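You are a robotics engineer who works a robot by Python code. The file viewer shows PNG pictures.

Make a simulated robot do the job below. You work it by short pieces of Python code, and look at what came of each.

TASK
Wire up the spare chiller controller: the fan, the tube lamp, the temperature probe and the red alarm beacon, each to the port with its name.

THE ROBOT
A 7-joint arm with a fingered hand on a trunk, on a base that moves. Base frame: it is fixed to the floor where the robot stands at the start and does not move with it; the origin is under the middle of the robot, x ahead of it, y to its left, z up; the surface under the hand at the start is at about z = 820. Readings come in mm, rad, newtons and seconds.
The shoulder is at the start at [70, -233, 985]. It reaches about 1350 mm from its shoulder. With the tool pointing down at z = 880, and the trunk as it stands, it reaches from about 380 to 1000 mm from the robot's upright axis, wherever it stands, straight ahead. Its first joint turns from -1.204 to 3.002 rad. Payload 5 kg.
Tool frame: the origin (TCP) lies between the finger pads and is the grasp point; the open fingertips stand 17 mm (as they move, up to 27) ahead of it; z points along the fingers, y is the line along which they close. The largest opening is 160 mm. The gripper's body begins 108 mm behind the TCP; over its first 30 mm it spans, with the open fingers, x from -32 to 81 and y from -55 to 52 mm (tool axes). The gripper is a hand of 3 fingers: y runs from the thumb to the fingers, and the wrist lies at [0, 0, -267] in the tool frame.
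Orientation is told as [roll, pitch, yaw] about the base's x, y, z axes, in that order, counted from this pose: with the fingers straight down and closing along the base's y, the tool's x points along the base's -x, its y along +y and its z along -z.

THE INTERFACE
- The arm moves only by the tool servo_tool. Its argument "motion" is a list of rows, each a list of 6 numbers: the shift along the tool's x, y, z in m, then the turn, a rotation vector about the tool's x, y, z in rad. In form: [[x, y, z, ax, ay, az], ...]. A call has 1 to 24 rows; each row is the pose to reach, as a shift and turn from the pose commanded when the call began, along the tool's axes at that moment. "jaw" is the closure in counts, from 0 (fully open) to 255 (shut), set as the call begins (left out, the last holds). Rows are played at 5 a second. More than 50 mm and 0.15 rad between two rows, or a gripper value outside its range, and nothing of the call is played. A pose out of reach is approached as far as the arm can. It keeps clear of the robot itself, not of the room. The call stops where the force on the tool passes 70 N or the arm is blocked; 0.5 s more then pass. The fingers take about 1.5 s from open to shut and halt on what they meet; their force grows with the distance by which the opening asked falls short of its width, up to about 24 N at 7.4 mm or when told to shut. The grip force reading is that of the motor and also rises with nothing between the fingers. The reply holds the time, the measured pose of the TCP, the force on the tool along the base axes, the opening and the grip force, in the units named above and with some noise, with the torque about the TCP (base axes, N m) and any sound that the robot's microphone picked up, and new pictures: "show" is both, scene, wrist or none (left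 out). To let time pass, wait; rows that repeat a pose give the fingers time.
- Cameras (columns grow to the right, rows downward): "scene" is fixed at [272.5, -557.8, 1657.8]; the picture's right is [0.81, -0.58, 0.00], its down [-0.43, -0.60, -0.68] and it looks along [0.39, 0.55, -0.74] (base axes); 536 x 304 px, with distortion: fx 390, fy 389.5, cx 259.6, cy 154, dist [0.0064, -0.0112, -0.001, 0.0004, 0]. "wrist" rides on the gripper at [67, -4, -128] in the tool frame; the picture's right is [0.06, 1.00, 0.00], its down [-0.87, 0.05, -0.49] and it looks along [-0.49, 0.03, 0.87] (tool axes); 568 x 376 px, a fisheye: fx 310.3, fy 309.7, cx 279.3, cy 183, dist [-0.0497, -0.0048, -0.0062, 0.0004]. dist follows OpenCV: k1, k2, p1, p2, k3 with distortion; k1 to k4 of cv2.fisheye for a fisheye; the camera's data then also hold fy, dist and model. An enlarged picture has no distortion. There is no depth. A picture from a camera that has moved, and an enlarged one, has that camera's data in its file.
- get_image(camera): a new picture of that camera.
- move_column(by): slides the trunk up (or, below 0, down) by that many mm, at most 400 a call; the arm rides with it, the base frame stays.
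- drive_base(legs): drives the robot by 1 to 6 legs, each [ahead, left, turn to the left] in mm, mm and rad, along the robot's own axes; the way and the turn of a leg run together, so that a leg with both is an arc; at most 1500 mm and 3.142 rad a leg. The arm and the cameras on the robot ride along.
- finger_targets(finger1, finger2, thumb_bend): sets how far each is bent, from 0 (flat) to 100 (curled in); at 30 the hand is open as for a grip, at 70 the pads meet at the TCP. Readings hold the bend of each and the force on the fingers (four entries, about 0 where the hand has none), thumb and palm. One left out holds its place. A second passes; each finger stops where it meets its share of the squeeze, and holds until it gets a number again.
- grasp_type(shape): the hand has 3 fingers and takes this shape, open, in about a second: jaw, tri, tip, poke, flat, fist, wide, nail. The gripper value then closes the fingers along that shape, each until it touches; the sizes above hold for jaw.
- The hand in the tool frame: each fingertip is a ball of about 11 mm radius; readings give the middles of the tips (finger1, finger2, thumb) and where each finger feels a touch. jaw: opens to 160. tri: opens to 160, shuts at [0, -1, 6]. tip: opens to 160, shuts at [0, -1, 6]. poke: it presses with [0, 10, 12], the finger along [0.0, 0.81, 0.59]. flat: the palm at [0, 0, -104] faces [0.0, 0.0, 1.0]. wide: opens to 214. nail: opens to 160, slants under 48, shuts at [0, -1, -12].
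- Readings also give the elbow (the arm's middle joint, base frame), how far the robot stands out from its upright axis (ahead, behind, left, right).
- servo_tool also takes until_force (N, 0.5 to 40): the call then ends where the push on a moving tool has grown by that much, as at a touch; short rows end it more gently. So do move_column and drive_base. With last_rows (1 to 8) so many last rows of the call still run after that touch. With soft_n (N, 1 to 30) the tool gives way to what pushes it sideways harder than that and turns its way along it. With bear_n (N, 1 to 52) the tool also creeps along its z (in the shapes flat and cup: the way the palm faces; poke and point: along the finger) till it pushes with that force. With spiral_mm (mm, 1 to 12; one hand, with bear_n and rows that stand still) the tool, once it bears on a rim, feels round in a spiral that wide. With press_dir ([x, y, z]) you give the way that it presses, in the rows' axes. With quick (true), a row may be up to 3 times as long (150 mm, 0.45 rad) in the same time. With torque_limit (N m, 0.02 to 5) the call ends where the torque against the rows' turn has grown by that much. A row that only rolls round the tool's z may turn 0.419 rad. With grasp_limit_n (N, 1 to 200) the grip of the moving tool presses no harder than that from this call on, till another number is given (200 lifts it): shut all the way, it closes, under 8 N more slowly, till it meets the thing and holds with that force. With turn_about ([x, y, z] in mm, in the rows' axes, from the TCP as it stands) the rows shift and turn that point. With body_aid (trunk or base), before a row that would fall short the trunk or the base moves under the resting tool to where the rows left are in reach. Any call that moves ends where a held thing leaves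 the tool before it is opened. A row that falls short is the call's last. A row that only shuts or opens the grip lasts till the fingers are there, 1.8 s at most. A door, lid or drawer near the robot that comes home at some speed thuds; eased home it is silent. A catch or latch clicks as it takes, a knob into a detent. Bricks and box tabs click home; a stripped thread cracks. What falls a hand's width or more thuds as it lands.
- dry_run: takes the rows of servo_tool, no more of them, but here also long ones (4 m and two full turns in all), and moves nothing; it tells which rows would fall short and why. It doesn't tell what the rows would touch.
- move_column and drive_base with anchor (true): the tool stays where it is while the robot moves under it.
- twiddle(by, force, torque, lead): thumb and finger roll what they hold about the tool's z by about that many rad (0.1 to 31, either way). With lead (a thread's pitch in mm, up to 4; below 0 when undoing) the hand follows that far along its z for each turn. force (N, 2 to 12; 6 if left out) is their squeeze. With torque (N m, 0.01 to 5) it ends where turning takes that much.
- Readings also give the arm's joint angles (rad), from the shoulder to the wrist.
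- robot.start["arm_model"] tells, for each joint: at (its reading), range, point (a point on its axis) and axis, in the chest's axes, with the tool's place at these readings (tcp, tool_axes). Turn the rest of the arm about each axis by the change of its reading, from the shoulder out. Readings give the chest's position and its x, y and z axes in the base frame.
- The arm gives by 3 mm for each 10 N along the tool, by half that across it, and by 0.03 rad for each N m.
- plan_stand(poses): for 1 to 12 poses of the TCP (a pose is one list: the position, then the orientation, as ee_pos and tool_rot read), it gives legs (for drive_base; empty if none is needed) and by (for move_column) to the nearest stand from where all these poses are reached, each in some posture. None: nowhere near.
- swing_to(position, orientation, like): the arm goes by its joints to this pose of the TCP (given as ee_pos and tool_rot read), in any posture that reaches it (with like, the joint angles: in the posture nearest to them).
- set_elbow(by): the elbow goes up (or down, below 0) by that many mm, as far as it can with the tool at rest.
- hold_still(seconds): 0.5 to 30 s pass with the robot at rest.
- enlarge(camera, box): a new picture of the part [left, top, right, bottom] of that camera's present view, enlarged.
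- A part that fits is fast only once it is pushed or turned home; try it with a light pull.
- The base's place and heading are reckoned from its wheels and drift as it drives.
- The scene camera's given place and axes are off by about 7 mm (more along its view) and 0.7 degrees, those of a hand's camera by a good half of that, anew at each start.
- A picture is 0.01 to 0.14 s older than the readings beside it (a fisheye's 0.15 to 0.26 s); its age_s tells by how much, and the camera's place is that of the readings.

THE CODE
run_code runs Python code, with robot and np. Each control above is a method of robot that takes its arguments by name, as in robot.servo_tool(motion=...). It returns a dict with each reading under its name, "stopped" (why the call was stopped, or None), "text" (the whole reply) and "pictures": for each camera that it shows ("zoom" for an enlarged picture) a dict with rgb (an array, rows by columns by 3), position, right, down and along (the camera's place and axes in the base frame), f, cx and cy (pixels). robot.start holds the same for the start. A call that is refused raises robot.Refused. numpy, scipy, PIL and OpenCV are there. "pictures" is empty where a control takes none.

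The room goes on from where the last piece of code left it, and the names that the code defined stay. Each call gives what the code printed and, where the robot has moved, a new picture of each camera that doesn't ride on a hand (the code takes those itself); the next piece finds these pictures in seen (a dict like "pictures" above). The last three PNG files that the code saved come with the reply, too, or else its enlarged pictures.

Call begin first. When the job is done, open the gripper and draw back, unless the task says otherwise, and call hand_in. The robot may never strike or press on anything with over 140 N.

Request:
begin()

```text
The code runs in /workdir/runs/start0.
time_s: 0.0
ee_pos: [551.2, 258.3, 1170.5]
tool_rot: [0.001, 0.0, 0.001]
wrist_force: [0.6, -0.5, 0.1]
torque: [0.03, 0.0, -0.01]
grip_width: 160.0
gripper_force: 0.1
shape: jaw
bend: [30.0, 30.0, 30.0]
finger forces: [0.0, 0.0, 0.0, 0.0, 0.1, 0.0]
fingertips: [[15.1, 90.2, 7.2], [-15.7, 89.3, 7.2], [-0.4, -91.9, 4.8]]
joint angles: [2.644, -0.108, -1.817, 1.391, -1.461, 1.11, 1.421]
elbow: [341.7, -136.1, 1468.5]
trunk travel left (down, up): [-375.0, 565.0]
robot x, y, heading: [-3.3, -2.0, -0.002]
stands out: [607.0, 280.0, 361.0, 310.0]
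chest position: [3.7, -0.7, 985.7]
chest axes: [[1.0, 0.0, -0.0032], [0.0, 1.0, 0.0005], [0.0032, -0.0005, 1.0]]
at 0 s; pictures: scene
```

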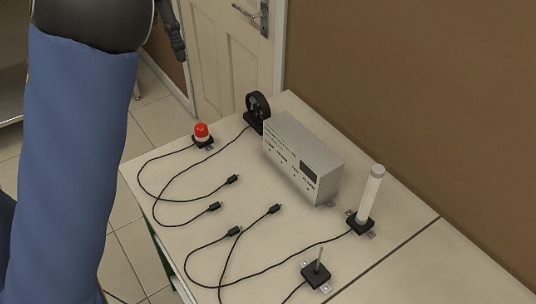

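```python
print(robot.start.keys())
for k,v in robot.start.items():
    if k not in('pictures','text'): print(k,v)
from PIL import Image
r=robot.get_image(camera='wrist')
p=r['pictures']['wrist']
print({k:v for k,v in p.items() if k!='rgb'})
Image.fromarray(p['rgb']).resize((1136,752),Image.LANCZOS).save('w.png')
r=robot.enlarge(camera='scene',box=[130,80,400,304])
Image.fromarray(r['pictures']['zoom']['rgb']).save('z1.png')
print({k:v for k,v in r['pictures']['zoom'].items() if k!='rgb'}, r['pictures']['zoom']['rgb'].shape)
r=robot.enlarge(camera='scene',box=[250,110,350,210])
Image.fromarray(r['pictures']['zoom']['rgb']).save('z2.png')
```

```text
dict_keys(['stopped', 'text', 'time_s', 'ee_pos', 'tool_rot', 'wrist_force', 'torque', 'grip_width', 'gripper_force', 'shape', 'bend', 'finger forces', 'fingertips', 'joint angles', 'elbow', 'trunk travel left (down, up)', 'robot x, y, heading', 'stands out', 'chest position', 'chest axes', 'pictures', 'arm_model'])
stopped None
time_s 0.0
ee_pos [551.2, 258.3, 1170.5]
tool_rot [0.001, 0.0, 0.001]
wrist_force [0.6, -0.5, 0.1]
torque [0.03, 0.0, -0.01]
grip_width 160.0
gripper_force 0.1
shape jaw
bend [30.0, 30.0, 30.0]
finger forces [0.0, 0.0, 0.0, 0.0, 0.1, 0.0]
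fingertips [[15.1, 90.2, 7.2], [-15.7, 89.3, 7.2], [-0.4, -91.9, 4.8]]
joint angles [2.644, -0.108, -1.817, 1.391, -1.461, 1.11, 1.421]
elbow [341.7, -136.1, 1468.5]
trunk travel left (down, up) [-375.0, 565.0]
robot x, y, heading [-3.3, -2.0, -0.002]
stands out [607.0, 280.0, 361.0, 310.0]
chest position [3.7, -0.7, 985.7]
chest axes [[1.0, 0.0, -0.0032], [0.0, 1.0, 0.0005], [0.0032, -0.0005, 1.0]]
arm_model {'at': [2.64452, -0.10769, -1.81654, 1.3912, -1.46049, 1.11038, 1.42052], 'range': [[-1.15192, 2.96706], [-0.40143, 2.56563], [-2.56563, 2.56563], [0.03491, 2.51327], [-1.46608, 1.46608], [-2.00713, 2.00713], [-3.00197, 3.00197]], 'point': [[66.8, -144.7, 0.8], [66.8, -232.7, 0.9], [146.2, -214.5, 148.4], [337.7, -135.7, 484.7], [458.5, 272.4, 498.2], [542.2, 259.8, 456.8], [542.5, 259.8, 401.8]], 'axis': [[0.0, -1.0, 0.0005], [0.8805, -0.0003, -0.474], [0.4713, 0.108, 0.8754], [-0.8665, 0.2421, 0.4366], [0.4343, -0.066, 0.8984], [0.1494, 0.9888, 0.0004], [0.0056, -0.0004, -1.0]], 'slides': [False, False, False, False, False, False, False], 'tcp': [543.7, 259.7, 190.1], 'tool_axes': [[-1.0, -0.0004, -0.0056], [-0.0004, 1.0, -0.0004], [0.0056, -0.0004, -1.0]]}
{'position': array([ 484.1,  253.6, 1298.3]), 'right': array([-6.28e-02,  9.98e-01,  1.00e-04]), 'down': array([0.8688, 0.0546, 0.4921]), 'along': array([ 0.4911,  0.031 , -0.8705]), 'f': 310.3, 'cx': 279.3, 'cy': 183.0, 'fy': 309.7, 'dist': array([-0.0497, -0.0048, -0.0062,  0.0004]), 'model': 'fisheye', 'age_s': 0.212}
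{'position': array([ 272.5, -557.8, 1657.8]), 'right': array([ 0.8149, -0.5796,  0.    ]), 'down': array([-0.4263, -0.5992, -0.6777]), 'along': array([ 0.3928,  0.5522, -0.7354]), 'f': 532.3, 'cx': 260.6, 'cy': 101.0, 'age_s': 0.107} (306, 536, 3)
at 0 s; pictures: w.png, z1.png, z2.png
```

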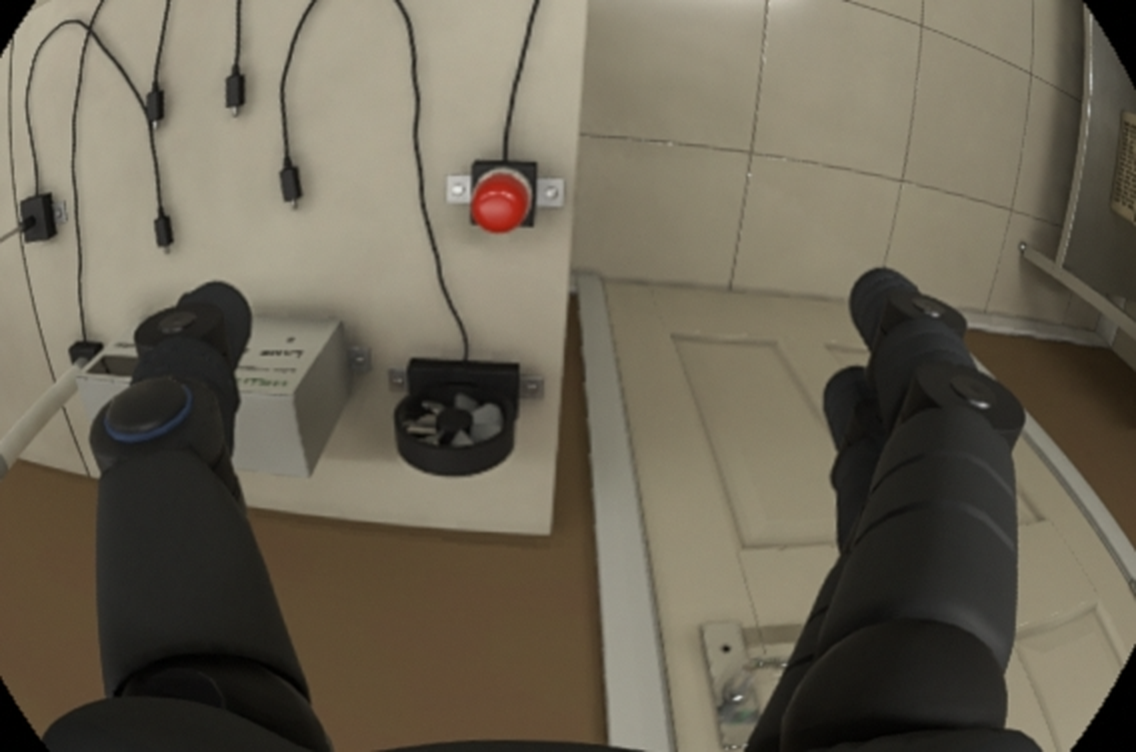

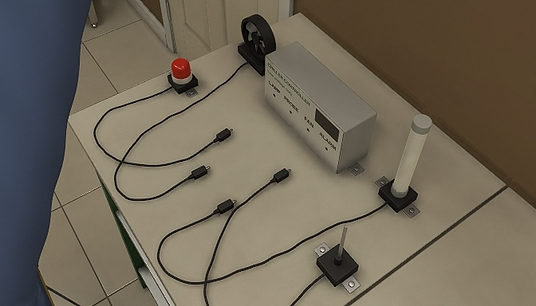

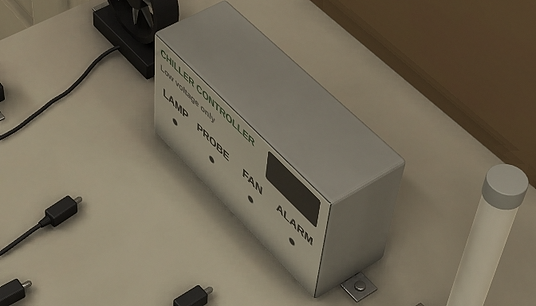

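```python
import cv2
from scipy.spatial.transform import Rotation as Rot
R0=np.array([[-1,0,0],[0,1,0],[0,0,-1.]])
def Rm(rpy): return Rot.from_euler('xyz',rpy).as_matrix()@R0
def rpy(R): return Rot.from_matrix(R@R0.T).as_euler('xyz')
def ray(p,u,v):
    f=p['f'];fy=p.get('fy',f)
    K=np.array([[f,0,p['cx']],[0,fy,p['cy']],[0,0,1.]])
    pt=np.array([[[u,v]]],float)
    if p.get('model')=='fisheye': x,y=cv2.fisheye.undistortPoints(pt,K,np.array(p['dist'],float))[0,0]
    elif 'dist' in p: x,y=cv2.undistortPoints(pt,K,np.array(p['dist'],float))[0,0]
    else: x,y=(u-p['cx'])/f,(v-p['cy'])/fy
    d=x*np.array(p['right'])+y*np.array(p['down'])+np.array(p['along'])
    return np.array(p['position'],float),d/np.linalg.norm(d)
def onz(p,u,v,z):
    o,d=ray(p,u,v); return o+d*(z-o[2])/d[2]
def onplane(p,u,v,p0,n):
    o,d=ray(p,u,v); return o+d*((np.array(p0)-o)@n)/(d@n)
def proj(p,P):
    P=np.atleast_2d(np.array(P,float))-p['position']
    c=np.stack([P@p['right'],P@p['down'],P@p['along']],1)
    f=p['f'];fy=p.get('fy',f)
    K=np.array([[f,0,p['cx']],[0,fy,p['cy']],[0,0,1.]])
    if p.get('model')=='fisheye': return cv2.fisheye.projectPoints(c[None],np.zeros(3),np.zeros(3),K,np.array(p['dist'],float))[0][0]
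    return cv2.projectPoints(c,np.zeros(3),np.zeros(3),K,np.array(p.get('dist',np.zeros(5)),float))[0][:,0]
def tri(rays):
    A=np.zeros((3,3));b=np.zeros(3)
    for o,d in rays:
        M=np.eye(3)-np.outer(d,d);A+=M;b+=M@o
    X=np.linalg.solve(A,b)
    return X,[round(float(np.linalg.norm(np.cross(X-o,d))),2) for o,d in rays]
def save(p,name,s=2):
    im=Image.fromarray(p['rgb']); im.resize((int(im.width*s),int(im.height*s)),Image.LANCZOS).save(name)
def zoom(cam,box,name=None,s=2):
    p=robot.enlarge(camera=cam,box=[int(b) for b in box])['pictures']['zoom']
    if name: save(p,name,s)
    return p
np.set_printoptions(precision=3,suppress=True,linewidth=150)
w0=p
s0=robot.get_image(camera='scene')['pictures']['scene']
za=zoom('scene',[125,115,275,240],'z1.png')
zb=zoom('scene',[170,190,370,304],'z2.png')
for n,(u,v) in dict(a=(233,179),b=(214,207),c=(234,231),d=(275,208)).items(): print(n,onz(s0,u,v,826))
for n,(u,v) in dict(a=(290,183),b=(234,90),c=(155,104),d=(164,229)).items(): print(n,onz(w0,u/2,v/2,826))
```

```text
a [603.38   33.038 826.   ]
b [513.161 -16.682 826.   ]
c [ 516.44  -106.459  826.   ]
d [ 639.424 -110.278  826.   ]
a [590.753  37.94  826.   ]
b [505.396 -13.774 826.   ]
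c [ 506.107 -103.605  826.   ]
d [ 627.151 -105.271  826.   ]
at 0 s; pictures: z1.png, z2.png
```

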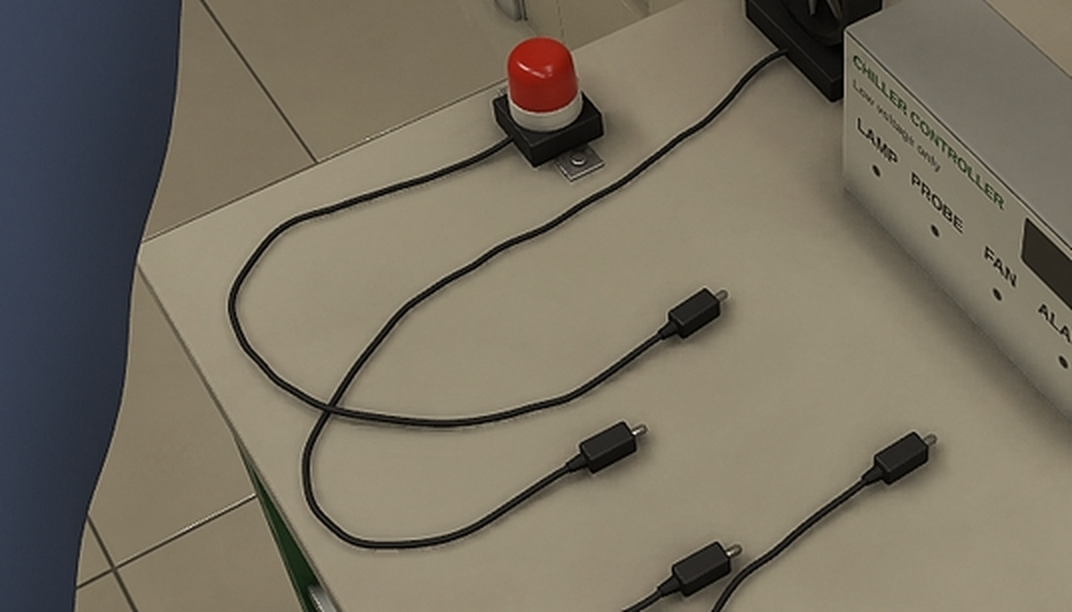

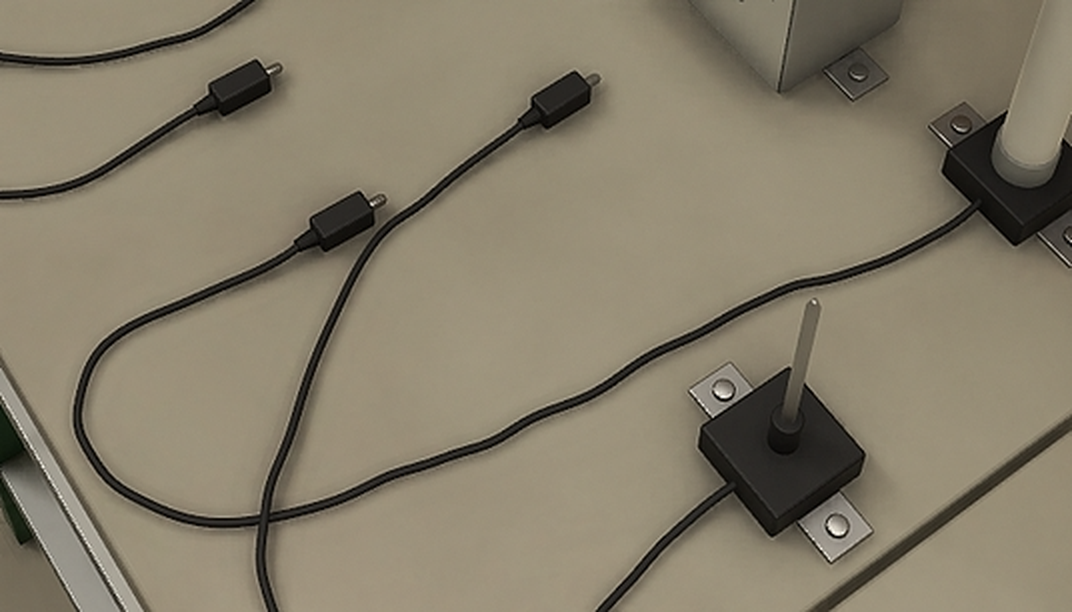

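```python
last=robot.hold_still(seconds=0.5)
def cur():
    return np.array(last['ee_pos'],float),Rm(last['tool_rot'])
CMD=[np.array(last['ee_pos'],float),Rm(last['tool_rot'])]
def brief(r):
    print('t',r['time_s'],'pos',r['ee_pos'],'rot',r['tool_rot'],'F',r['wrist_force'],'T',r['torque'],'w',r['grip_width'],'gf',r['gripper_force'],'stop',r['stopped'])
def rows_to(P,R,step=30,astep=0.1,frm=None):
    P0,Rr=frm if frm is not None else CMD
    d=Rr.T@(np.array(P,float)-P0); a=Rot.from_matrix(Rr.T@R).as_rotvec()
    n=int(max(1,np.ceil(np.linalg.norm(d)/step),np.ceil(np.linalg.norm(a)/astep)))
    return n,d,a
def go(P,R=None,step=30,astep=0.1,hold=0,quiet=False,**kw):
    global last
    if R is None: R=CMD[1]
    P=np.array(P,float)
    while True:
        n,d,a=rows_to(P,R,step,astep)
        m=min(n,24-hold)
        rows=[list(np.r_[d*i/n/1000,a*i/n]) for i in range(1,m+1)]
        if m==n: rows+= [rows[-1]]*hold
        last=robot.servo_tool(motion=[[float(x) for x in r] for r in rows],**kw)
        if last['stopped']:
            CMD[0],CMD[1]=cur(); print(last['text'][:600]); break
        P0,Rr=CMD
        CMD[0]=P0+Rr@d*m/n; CMD[1]=Rr@Rot.from_rotvec(a*m/n).as_matrix()
        if m==n: break
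    if not quiet: brief(last)
    return last
def shot(name=None,s=2):
    p=robot.get_image(camera='wrist')['pictures']['wrist']
    if name: save(p,name,s)
    return p
go([480,-80,1130],Rm([0,0,0]))
for sh in ['tri','nail','tip']:
    r=robot.grasp_type(shape=sh); print(sh,r['fingertips'],r['grip_width'])
    for j in (180,220,255):
        r=robot.servo_tool(motion=[[0]*6]*3,jaw=j); print('  ',j,r['fingertips'],r['grip_width'],r['bend'])
    shot('sh_%s.png'%sh)
r=robot.grasp_type(shape='jaw')
w1=shot('w.png')
```

```text
t 4.0 pos [479.5, -81.7, 1131.7] rot [-0.004, -0.002, 0.001] F [0.1, 0.9, -0.6] T [0.0, -0.02, -0.04] w 160.1 gf 0.1 stop None
tri [[14.5, 89.8, 5.6], [-15.3, 90.1, 6.2], [-0.4, -91.9, 4.8]] 160.1
   180 [[14.4, 34.0, 6.3], [-14.5, 33.5, 5.5], [-0.7, -35.5, 5.3]] 46.9 [58.0, 58.0, 58.0]
   220 [[15.8, 20.8, 5.3], [-14.5, 20.8, 5.9], [-0.6, -22.6, 3.5]] 21.8 [65.0, 65.0, 65.0]
   255 [[15.2, 4.1, 5.5], [-15.2, 3.9, 4.9], [0.0, -5.2, 2.1]] 0.2 [72.0, 72.0, 72.0]
nail [[14.5, 81.8, 10.2], [-14.8, 81.1, 9.6], [-0.9, -84.9, 7.6]] 159.3
   180 [[15.4, 33.8, -12.6], [-15.6, 34.0, -12.5], [-0.1, -34.0, -13.1]] 47.8 [62.0, 62.0, 47.0]
   220 [[14.7, 21.0, -12.3], [-15.3, 21.1, -11.6], [0.2, -23.0, -14.0]] 21.9 [70.0, 70.0, 55.0]
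   255 [[15.5, 4.2, -12.7], [-14.8, 3.9, -13.1], [0.3, -4.8, -15.1]] 0.1 [77.0, 77.0, 85.0]
tip [[15.9, 86.0, 7.5], [-14.5, 85.9, 7.6], [0.2, -88.7, 6.6]] 158.9
   180 [[15.3, 34.0, 5.1], [-15.2, 34.6, 6.6], [0.8, -35.6, 4.8]] 48.3 [58.0, 58.0, 58.0]
   220 [[15.3, 21.2, 7.2], [-15.6, 21.1, 7.1], [-0.5, -23.4, 4.3]] 21.7 [64.0, 64.0, 64.0]
   255 [[15.3, 2.9, 4.9], [-15.8, 2.9, 5.0], [-0.4, -6.2, 3.3]] 0.0 [73.0, 73.0, 72.0]
at 28 s; pictures: scene, sh_nail.png, sh_tip.png, w.png
```

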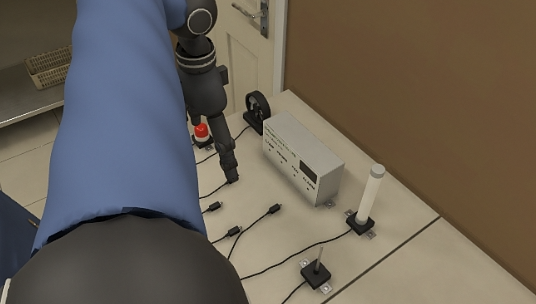

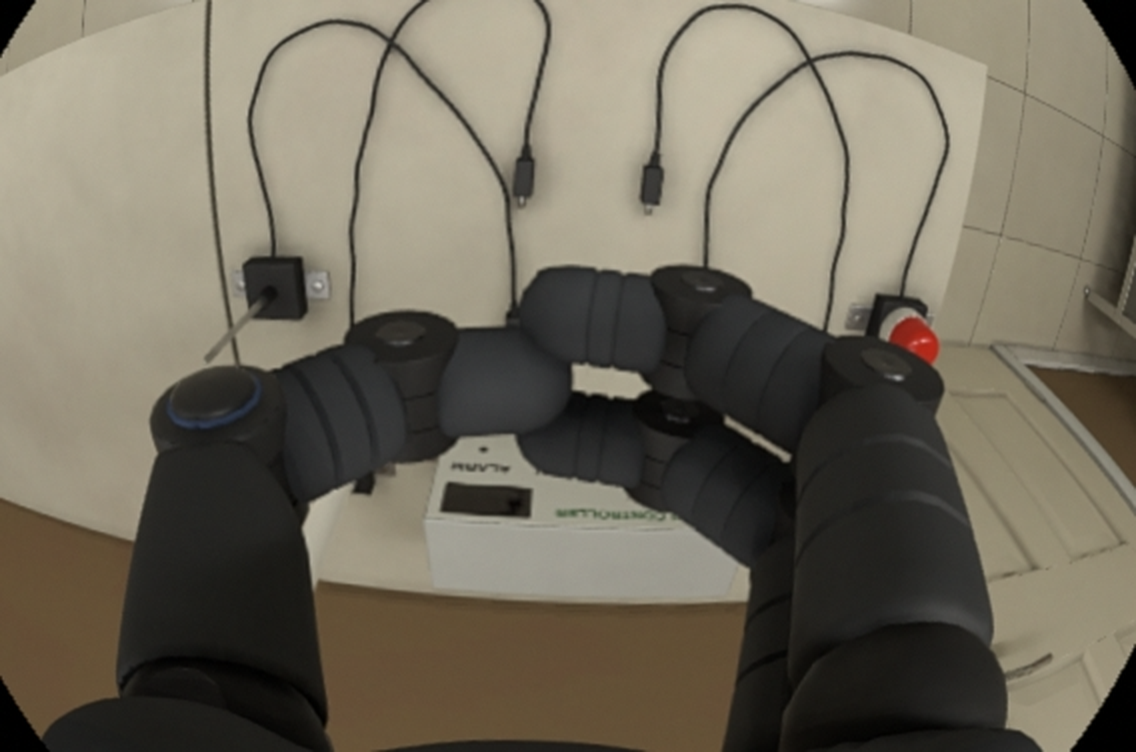

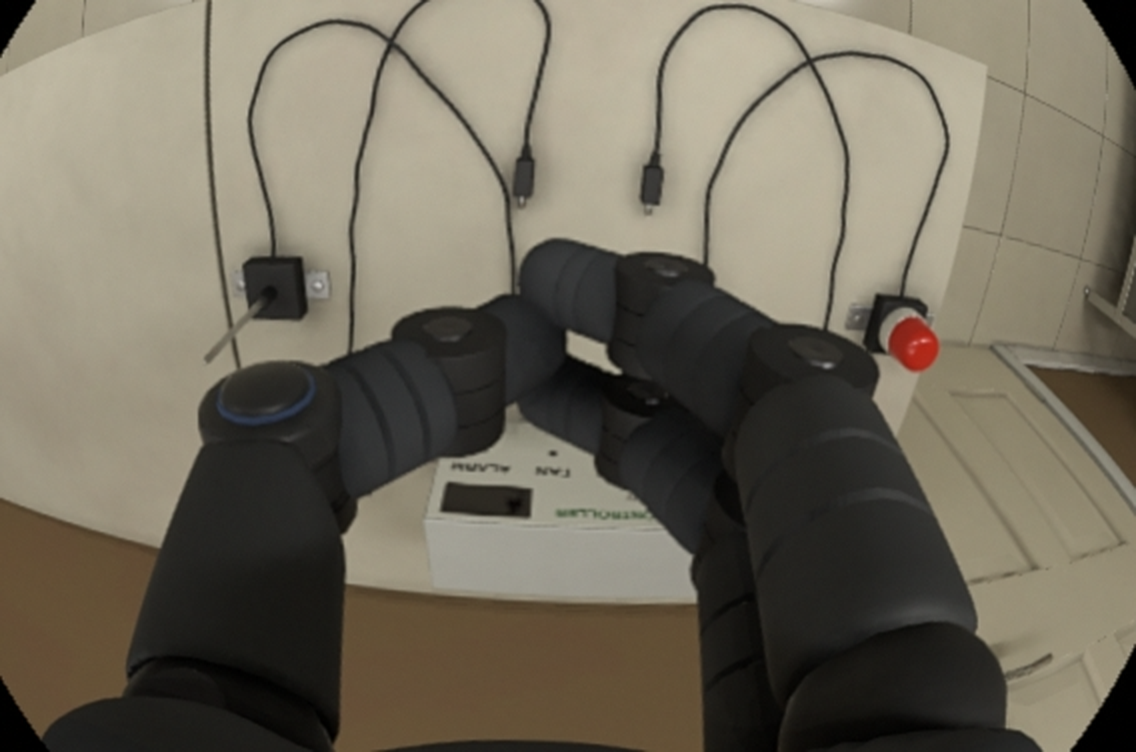

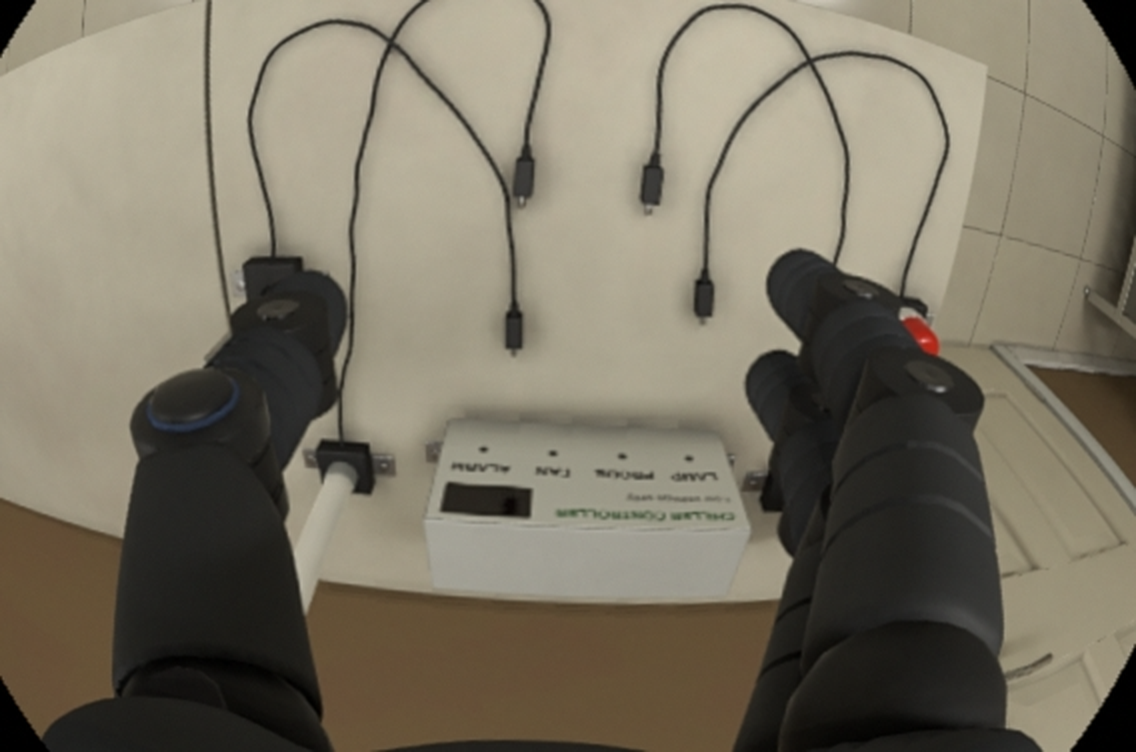

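```python
z1=zoom('wrist',[200,195,390,305],'z1.png')
go([520,-60,1000],Rm([0,0,0]))
w2=shot('w.png')
z2=zoom('wrist',[200,60,400,200],'z2.png')
```

```text
t 29.8 pos [518.4, -56.6, 1001.9] rot [-0.004, -0.001, 0.001] F [-0.4, 0.1, 0.8] T [-0.02, 0.0, 0.01] w 159.7 gf 0.0 stop None
at 30 s; pictures: scene, z1.png, w.png, z2.png
```

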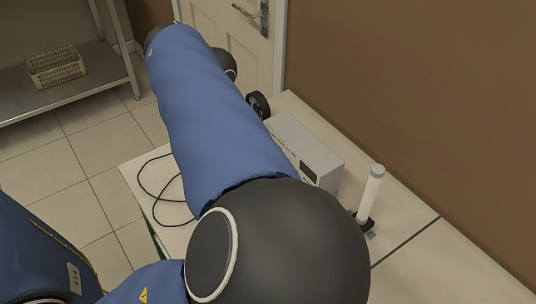

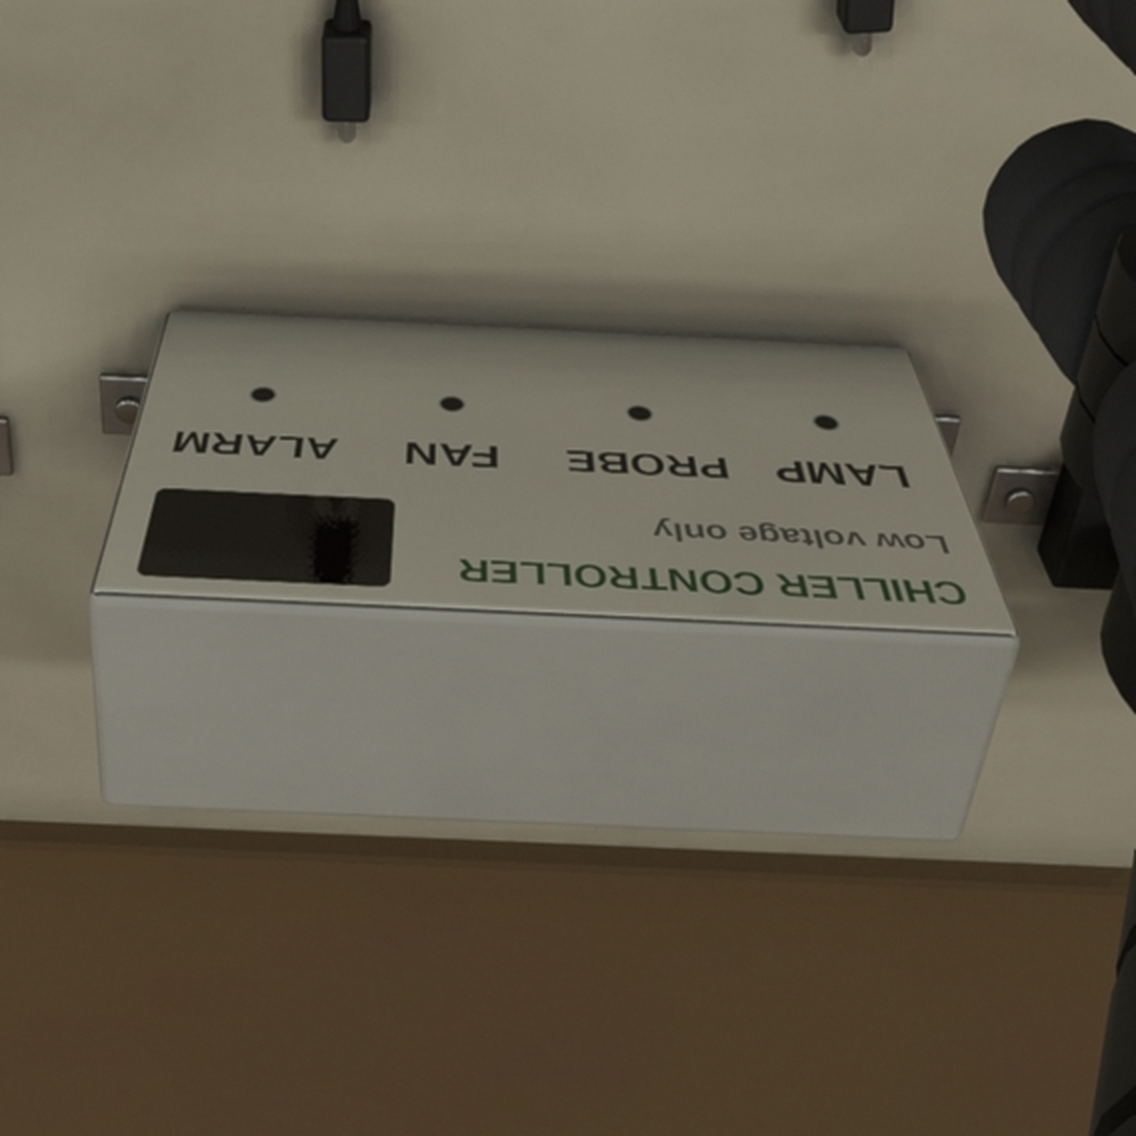

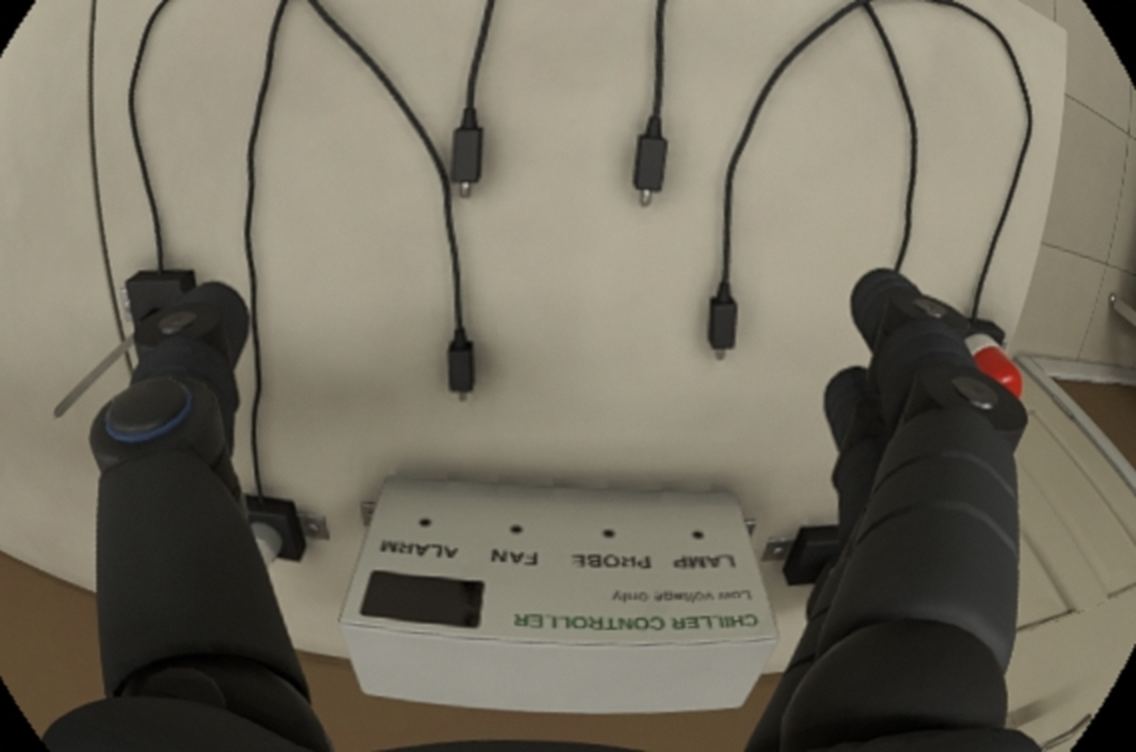

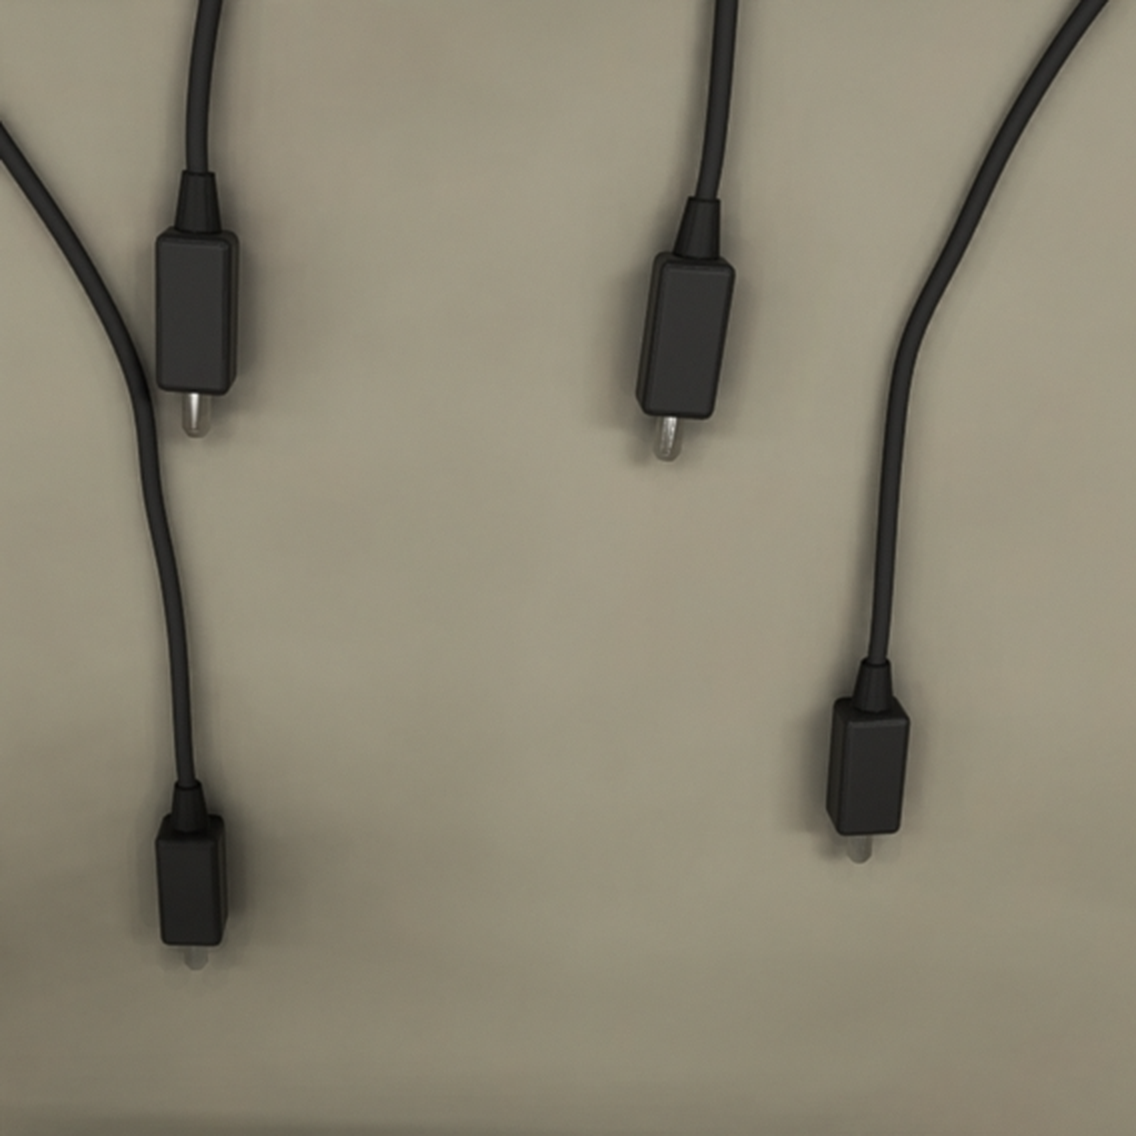

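```python
names=['ALARM','FAN','PROBE','LAMP']
a1=[(262,394),(452,404),(639,413),(826,422)]
a2=[(425,522),(516,529),(608,533),(697,535)]
PORT={}
for n,u1,u2 in zip(names,a1,a2):
    X,e=tri([ray(z1,u1[0]/2,u1[1]/2),ray(w2,u2[0]/2,u2[1]/2)]);print(n,X,e);PORT[n]=X
print('top corners',tri([ray(z1,46,297),ray(w2,170.5,311)]),tri([ray(z1,508,318),ray(w2,388.5,319)]))
print('bottom corners',tri([ray(z1,85,156),ray(w2,193,240)]),tri([ray(z1,453,175),ray(w2,367,247)]))
for n,c in dict(c=[(156,240),(229,242),(157,391),(228,393),(196,436),(199,172)],b=[(665,264),(736,267),(645,414),(713,417),(667,460),(705,198)]).items():
    print(n,[onz(z2,u/2,v/2,834 if i<4 else 827) for i,(u,v) in enumerate(c)])
print({k:v for k,v in z2.items() if k!='rgb'})
for i in range(4): brief(robot.hold_still(seconds=0.5))
print(CMD)
```

```text
ALARM [ 721.605 -126.497  858.617] [0.67, 0.67]
FAN [721.939 -69.645 858.185] [0.78, 0.78]
PROBE [723.425 -12.68  856.099] [0.66, 0.66]
LAMP [721.941  44.033 857.785] [0.59, 0.59]
top corners (array([ 723.889, -160.617,  942.403]), [0.41, 0.41]) (array([723.283,  78.511, 941.977]), [0.47, 0.47])
bottom corners (array([ 714.576, -157.944,  829.396]), [0.1, 0.1]) (array([725.367,  79.649, 812.875]), [0.47, 0.47])
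c [array([ 493.041, -109.081,  834.   ]), array([492.541, -96.198, 834.   ]), array([ 519.206, -109.545,  834.   ]), array([518.717, -96.436, 834.   ]), array([ 528.783, -103.447,  827.   ]), array([ 482.218, -102.341,  827.   ])]
b [array([491.213, -18.838, 834.   ]), array([490.898,  -6.181, 834.   ]), array([517.514, -19.029, 834.   ]), array([517.24 ,  -6.343, 834.   ]), array([527.476, -12.711, 827.   ]), array([480.681, -12.236, 827.   ])]
{'position': array([ 451.7,  -60. , 1130.7]), 'right': array([-0.064,  0.998, -0.005]), 'down': array([0.869, 0.058, 0.491]), 'along': array([ 0.49 ,  0.027, -0.871]), 'f': 784.8, 'cx': 219.7, 'cy': 438.6, 'age_s': 0.211}
t 30.4 pos [518.4, -56.5, 1002.1] rot [-0.004, -0.002, 0.001] F [-0.1, 0.4, -0.3] T [0.03, -0.01, -0.02] w 159.7 gf 0.1 stop None
t 30.9 pos [518.3, -56.5, 1002.2] rot [-0.002, -0.002, 0.001] F [-0.8, 0.2, 0.8] T [0.01, 0.03, -0.02] w 159.7 gf 0.1 stop None
t 31.4 pos [518.3, -56.5, 1002.2] rot [-0.002, -0.002, 0.001] F [0.5, -0.4, -0.2] T [0.0, 0.01, -0.01] w 159.7 gf 0.1 stop None
t 31.9 pos [518.3, -56.5, 1002.2] rot [-0.002, -0.002, 0.001] F [0.1, 0.5, 0.0] T [0.0, 0.0, -0.03] w 159.7 gf 0.0 stop None
[array([ 520.,  -60., 1000.]), array([[-1., -0., -0.],
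       [ 0.,  1., -0.],
       [-0.,  0., -1.]])]
at 32 s; pictures: scene
```

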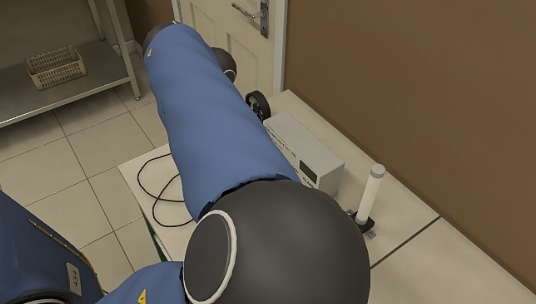

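```python
def mv(P,R=None,tol=0.4,it=2,**kw):
    global last
    if R is None: R=CMD[1]
    P=np.array(P,float); quiet=kw.pop('quiet',False)
    CMD[0],CMD[1]=cur()
    go(P,R,quiet=True,hold=1,**kw)
    for i in range(it):
        if last['stopped']: break
        p_,R_=cur()
        if np.linalg.norm(p_-P)<tol and Rot.from_matrix(R_.T@R).magnitude()<0.004: break
        CMD[0],CMD[1]=p_,R_
        go(P,R,quiet=True,hold=1)
    if not quiet: brief(last)
    return last
def still(s=0.5):
    global last
    last=robot.hold_still(seconds=s); return last
from scipy import ndimage as ndi
def blob(p,uv,rad=22):
    g=p['rgb'].astype(float).mean(2)
    u,v=int(round(uv[0])),int(round(uv[1]))
    if u<rad or v<rad or u>g.shape[1]-rad or v>g.shape[0]-rad: return None
    s=g[v-rad:v+rad,u-rad:u+rad]; bg=np.median(s); mn=ndi.gaussian_filter(s,1).min()
    lab,n=ndi.label(s<(bg+mn)/2)
    best=None
    for i in range(1,n+1):
        m=lab==i
        if m.sum()<12 or m[0].any() or m[-1].any() or m[:,0].any() or m[:,-1].any(): continue
        c=np.array(ndi.center_of_mass(m)); d=np.linalg.norm(c-rad)
        if best is None or d<best[0]: best=(d,c,m.sum())
    if best is None: return None
    return np.array([best[1][1]+u-rad,best[1][0]+v-rad])
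OBS=[]
def portview():
    still(); w=shot()
    uv=proj(w,[PORT[n] for n in names])
    b=[max(0,uv[:,0].min()-18),max(0,uv[:,1].min()-18),min(568,uv[:,0].max()+18),min(376,uv[:,1].max()+18)]
    z=zoom('wrist',b)
    uz=proj(z,[PORT[n] for n in names]); o={}
    im=z['rgb'].copy()
    for n,q in zip(names,uz):
        c=blob(z,q)
        if c is not None: o[n]=c; cv2.circle(im,(int(c[0]),int(c[1])),14,(255,0,0),1)
    OBS.append((z,cur(),o)); return im
ims=[portview()]
for P,a in [([560,-40,960],[0,-0.35,0]),([580,-60,950],[0,-0.5,0.4]),([580,-10,960],[0,-0.5,-0.4]),([560,-40,980],[0.3,-0.3,0]),([560,-40,980],[-0.3,-0.3,0]),([600,-40,940],[0,-0.6,0]),([600,-40,990],[0,0,0])]:
    mv(P,Rm(a)); ims.append(portview())
ims=[cv2.resize(i,(400,400)) for i in ims]
Image.fromarray(np.vstack([np.hstack(ims[:4]),np.hstack(ims[4:])])).save('m.png')
```

```text
t 35.0 pos [560.4, -40.0, 960.9] rot [0.002, -0.349, -0.002] F [0.2, 0.3, -0.4] T [-0.01, 0.02, 0.07] w 159.7 gf 0.1 stop None
t 37.9 pos [579.5, -60.4, 949.2] rot [-0.005, -0.5, 0.407] F [0.1, 0.0, 0.2] T [-0.01, -0.02, 0.0] w 159.7 gf 0.0 stop None
t 42.0 pos [578.7, -9.1, 959.8] rot [0.003, -0.496, -0.397] F [-0.4, 0.0, -1.7] T [-0.02, -0.02, 0.02] w 159.7 gf 0.0 stop None
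t 45.8 pos [560.0, -38.7, 979.9] rot [0.299, -0.292, -0.006] F [0.4, 0.3, -0.6] T [-0.02, -0.02, 0.0] w 159.6 gf 0.1 stop None
t 49.3 pos [559.0, -40.7, 977.7] rot [-0.299, -0.3, -0.003] F [0.0, 0.1, -0.6] T [0.01, 0.02, 0.01] w 159.6 gf 0.0 stop None
t 52.6 pos [600.1, -39.6, 940.2] rot [-0.012, -0.6, 0.007] F [0.3, 1.1, 1.0] T [-0.01, -0.02, 0.01] w 159.6 gf 0.2 stop None
t 56.2 pos [602.1, -39.5, 990.7] rot [-0.002, 0.002, 0.001] F [0.1, -0.4, 0.2] T [0.04, 0.02, 0.0] w 159.6 gf 0.1 stop None
at 57 s; pictures: scene, m.png
```

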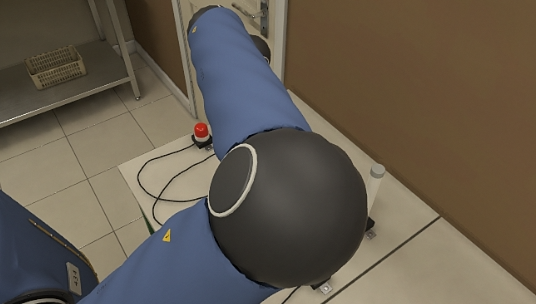

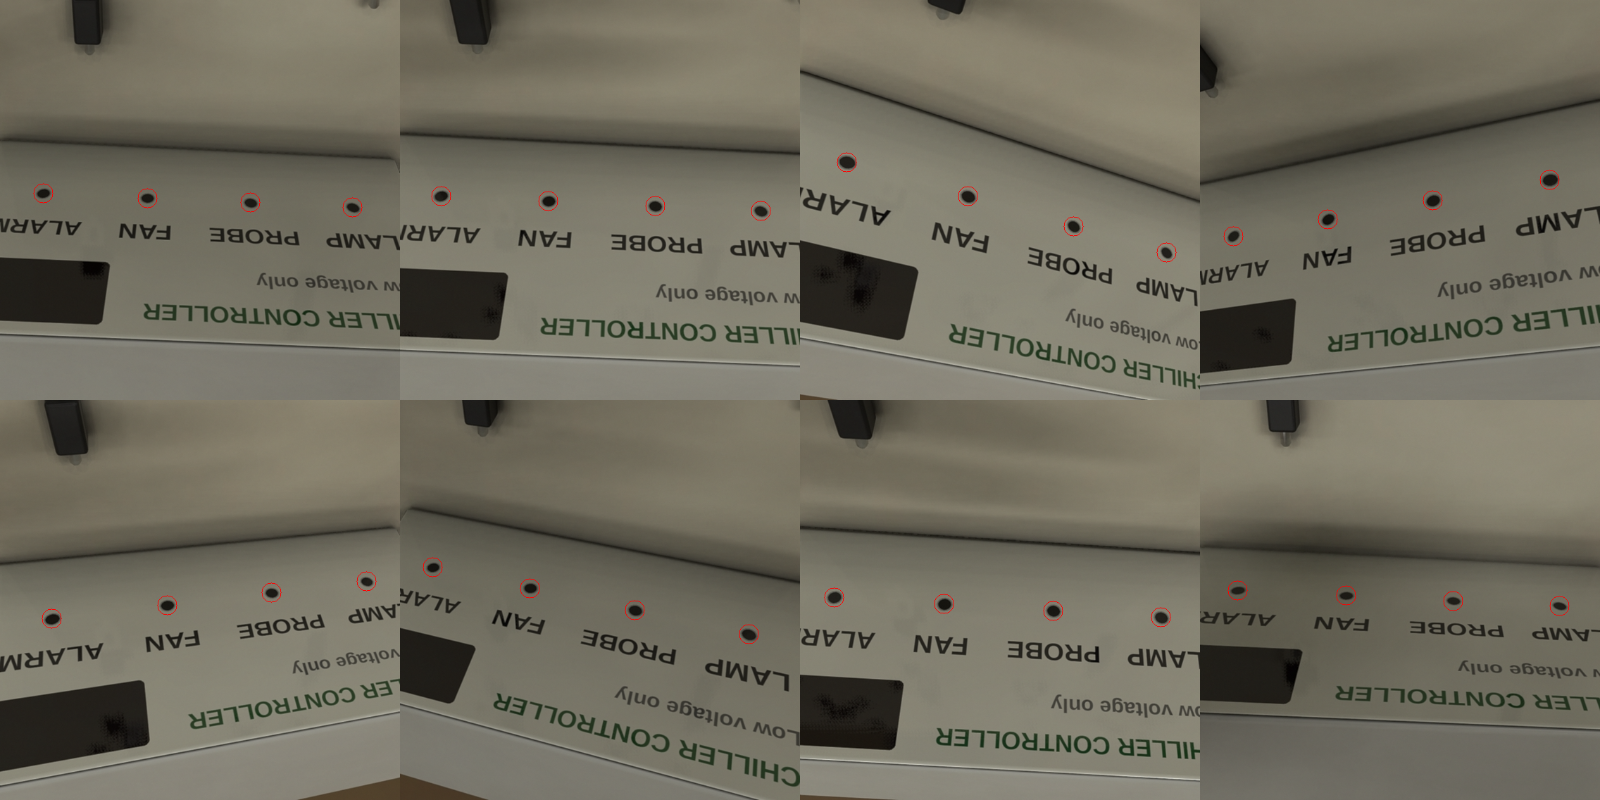

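```python
from scipy.optimize import least_squares
def corr(p,c):
    q=dict(p); A=np.stack([p['right'],p['down'],p['along']],1)
    U,S,Vt=np.linalg.svd(A);A=U@Vt
    q['position']=p['position']+A@c[:3]; B=A@Rot.from_rotvec(c[3:6]).as_matrix()
    q['right'],q['down'],q['along']=B.T
    return q
def res(x):
    c=x[:6];Ps=x[6:].reshape(4,3);r=[]
    for z,_,o in OBS:
        q=corr(z,c)
        for i,n in enumerate(names):
            if n in o:
                oo,d=ray(q,*o[n]); v=Ps[i]-oo; e=v-d*(v@d); r+=[e@q['right'],e@q['down']]
    return np.r_[r,c[:3]/4*0.5,c[3:]/0.007*0.5]
x0=np.r_[np.zeros(6),np.concatenate([PORT[n] for n in names])]
s=least_squares(res,x0,x_scale=np.r_[1,1,1,.003,.003,.003,np.ones(12)])
print(s.x[:6],'\n',s.x[6:].reshape(4,3));print(s.fun[:-6].reshape(-1,8)); print(np.sqrt(np.diag(np.linalg.inv(s.jac.T@s.jac)))*0.5)
CAL=s.x[:6]
for z,(P,R),o in OBS: print(R.T@(z['position']-P), R.T@z['along'],R.T@z['right'])
print(last['text'])
```

```text
[ 2.714  1.496 -5.719  0.003 -0.005 -0.005] 
 [[ 716.952 -126.562  866.313]
 [ 716.732  -69.978  865.873]
 [ 716.495  -13.376  865.428]
 [ 716.237   43.174  865.001]]
[[ 0.173 -0.265  0.315 -0.228  0.485 -0.217  0.64  -0.213]
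 [-0.626 -0.277 -0.546 -0.177 -0.451 -0.097 -0.332 -0.006]
 [ 0.246 -0.19   0.136 -0.261  0.104 -0.325  0.044 -0.363]
 [ 0.474 -0.083  0.372 -0.192  0.326 -0.29   0.22  -0.426]
 [-0.778  0.296 -0.8    0.326 -0.776  0.316 -0.683  0.349]
 [ 0.028  0.513 -0.026  0.412 -0.22   0.427 -0.265  0.363]
 [ 0.403  0.509  0.222  0.567  0.037  0.52  -0.134  0.526]
 [ 0.129 -0.45   0.339 -0.391  0.468 -0.335  0.455 -0.283]]
[1.351 1.175 1.33  0.003 0.004 0.002 0.94  0.81  1.13  0.924 0.651 1.108 0.928 0.701 1.094 0.953 0.915 1.092]
[  65.749   -4.089 -127.724] [-0.491  0.028  0.871] [0.061 0.998 0.002]
[  65.92    -4.684 -126.476] [-0.49   0.033  0.871] [ 0.064  0.998 -0.001]
[  66.576   -4.816 -128.761] [-0.49   0.032  0.871] [ 0.062  0.998 -0.001]
[  65.099   -4.832 -127.567] [-0.491  0.034  0.87 ] [ 0.063  0.998 -0.004]
[  66.551   -3.347 -128.016] [-0.491  0.03   0.871] [0.062 0.998 0.   ]
[  66.368   -6.012 -129.494] [-0.489  0.031  0.872] [ 0.062  0.998 -0.   ]
[  68.19    -5.638 -128.257] [-0.491  0.033  0.871] [ 0.064  0.998 -0.002]
[  66.461   -6.389 -127.455] [-0.49   0.032  0.871] [ 0.062  0.998 -0.002]
time_s: 56.7
ee_pos: [602.2, -39.5, 990.6]
tool_rot: [-0.002, 0.002, 0.001]
wrist_force: [0.1, -0.1, 0.3]
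mean force: [0.19, 0.2, -0.09]
torque: [0.02, 0.03, 0.02]
grip_width: 159.6
gripper_force: 0.1
shape: jaw
bend: [30.0, 30.0, 30.0]
finger forces: [0.0, 0.1, 0.1, 0.1, 0.1, 0.0]
fingertips: [[14.7, 90.0, 5.5], [-14.8, 89.6, 6.2], [0.3, -92.0, 5.4]]
joint angles: [2.552, 0.403, -2.026, 2.002, -1.169, 0.794, 1.552]
elbow: [379.2, -420.3, 1413.8]
trunk travel left (down, up): [-375.0, 565.0]
robot x, y, heading: [-3.3, -2.0, -0.002]
stands out: [657.0, 280.0, 280.0, 515.0]
chest position: [3.5, -2.4, 984.9]
chest axes: [[1.0, 0.0, -0.0036], [0.0, 1.0, 0.0027], [0.0036, -0.0027, 1.0]]
at 57 s; pictures: none, as the robot has not moved
```

```python
for i,n in enumerate(names): PORT[n]=s.x[6:].reshape(4,3)[i]
def czoom(P,half=40,name=None,s=2):
    w=corr(shot(),CAL); u,v=proj(w,P)[0]
    u=np.clip(u,half,568-half); v=np.clip(v,half,376-half)
    return corr(zoom('wrist',[u-half,v-half,u+half,v+half],name,s),CAL)
mv([570,-13,890],Rm([0,0,0])); still()
zb1=czoom([505,-13,830],48,'z1.png')
mv([470,-13,870],Rm([0,0,0])); still()
zb2=czoom([505,-13,830],48,'z2.png')
mv([505,-13,880],Rm([0.5,0,0])); still()
zb3=czoom([505,-13,830],48,'z3.png')
```

```text
t 59.2 pos [568.9, -13.4, 890.0] rot [-0.006, -0.002, 0.0] F [-1.0, -0.1, -0.3] T [0.02, 0.0, -0.03] w 159.6 gf 0.1 stop None
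t 61.9 pos [468.7, -13.0, 870.9] rot [0.005, 0.0, -0.002] F [-0.9, -0.2, 0.1] T [-0.01, -0.01, 0.02] w 159.6 gf 0.1 stop None
t 65.9 pos [505.2, -15.0, 886.0] rot [0.456, -0.002, -0.013] F [-8.6, -8.9, 52.8] T [-4.98, 0.53, -0.72] w 158.7 gf 0.1 stop None
at 66 s; pictures: scene, z1.png, z2.png, z3.png
```

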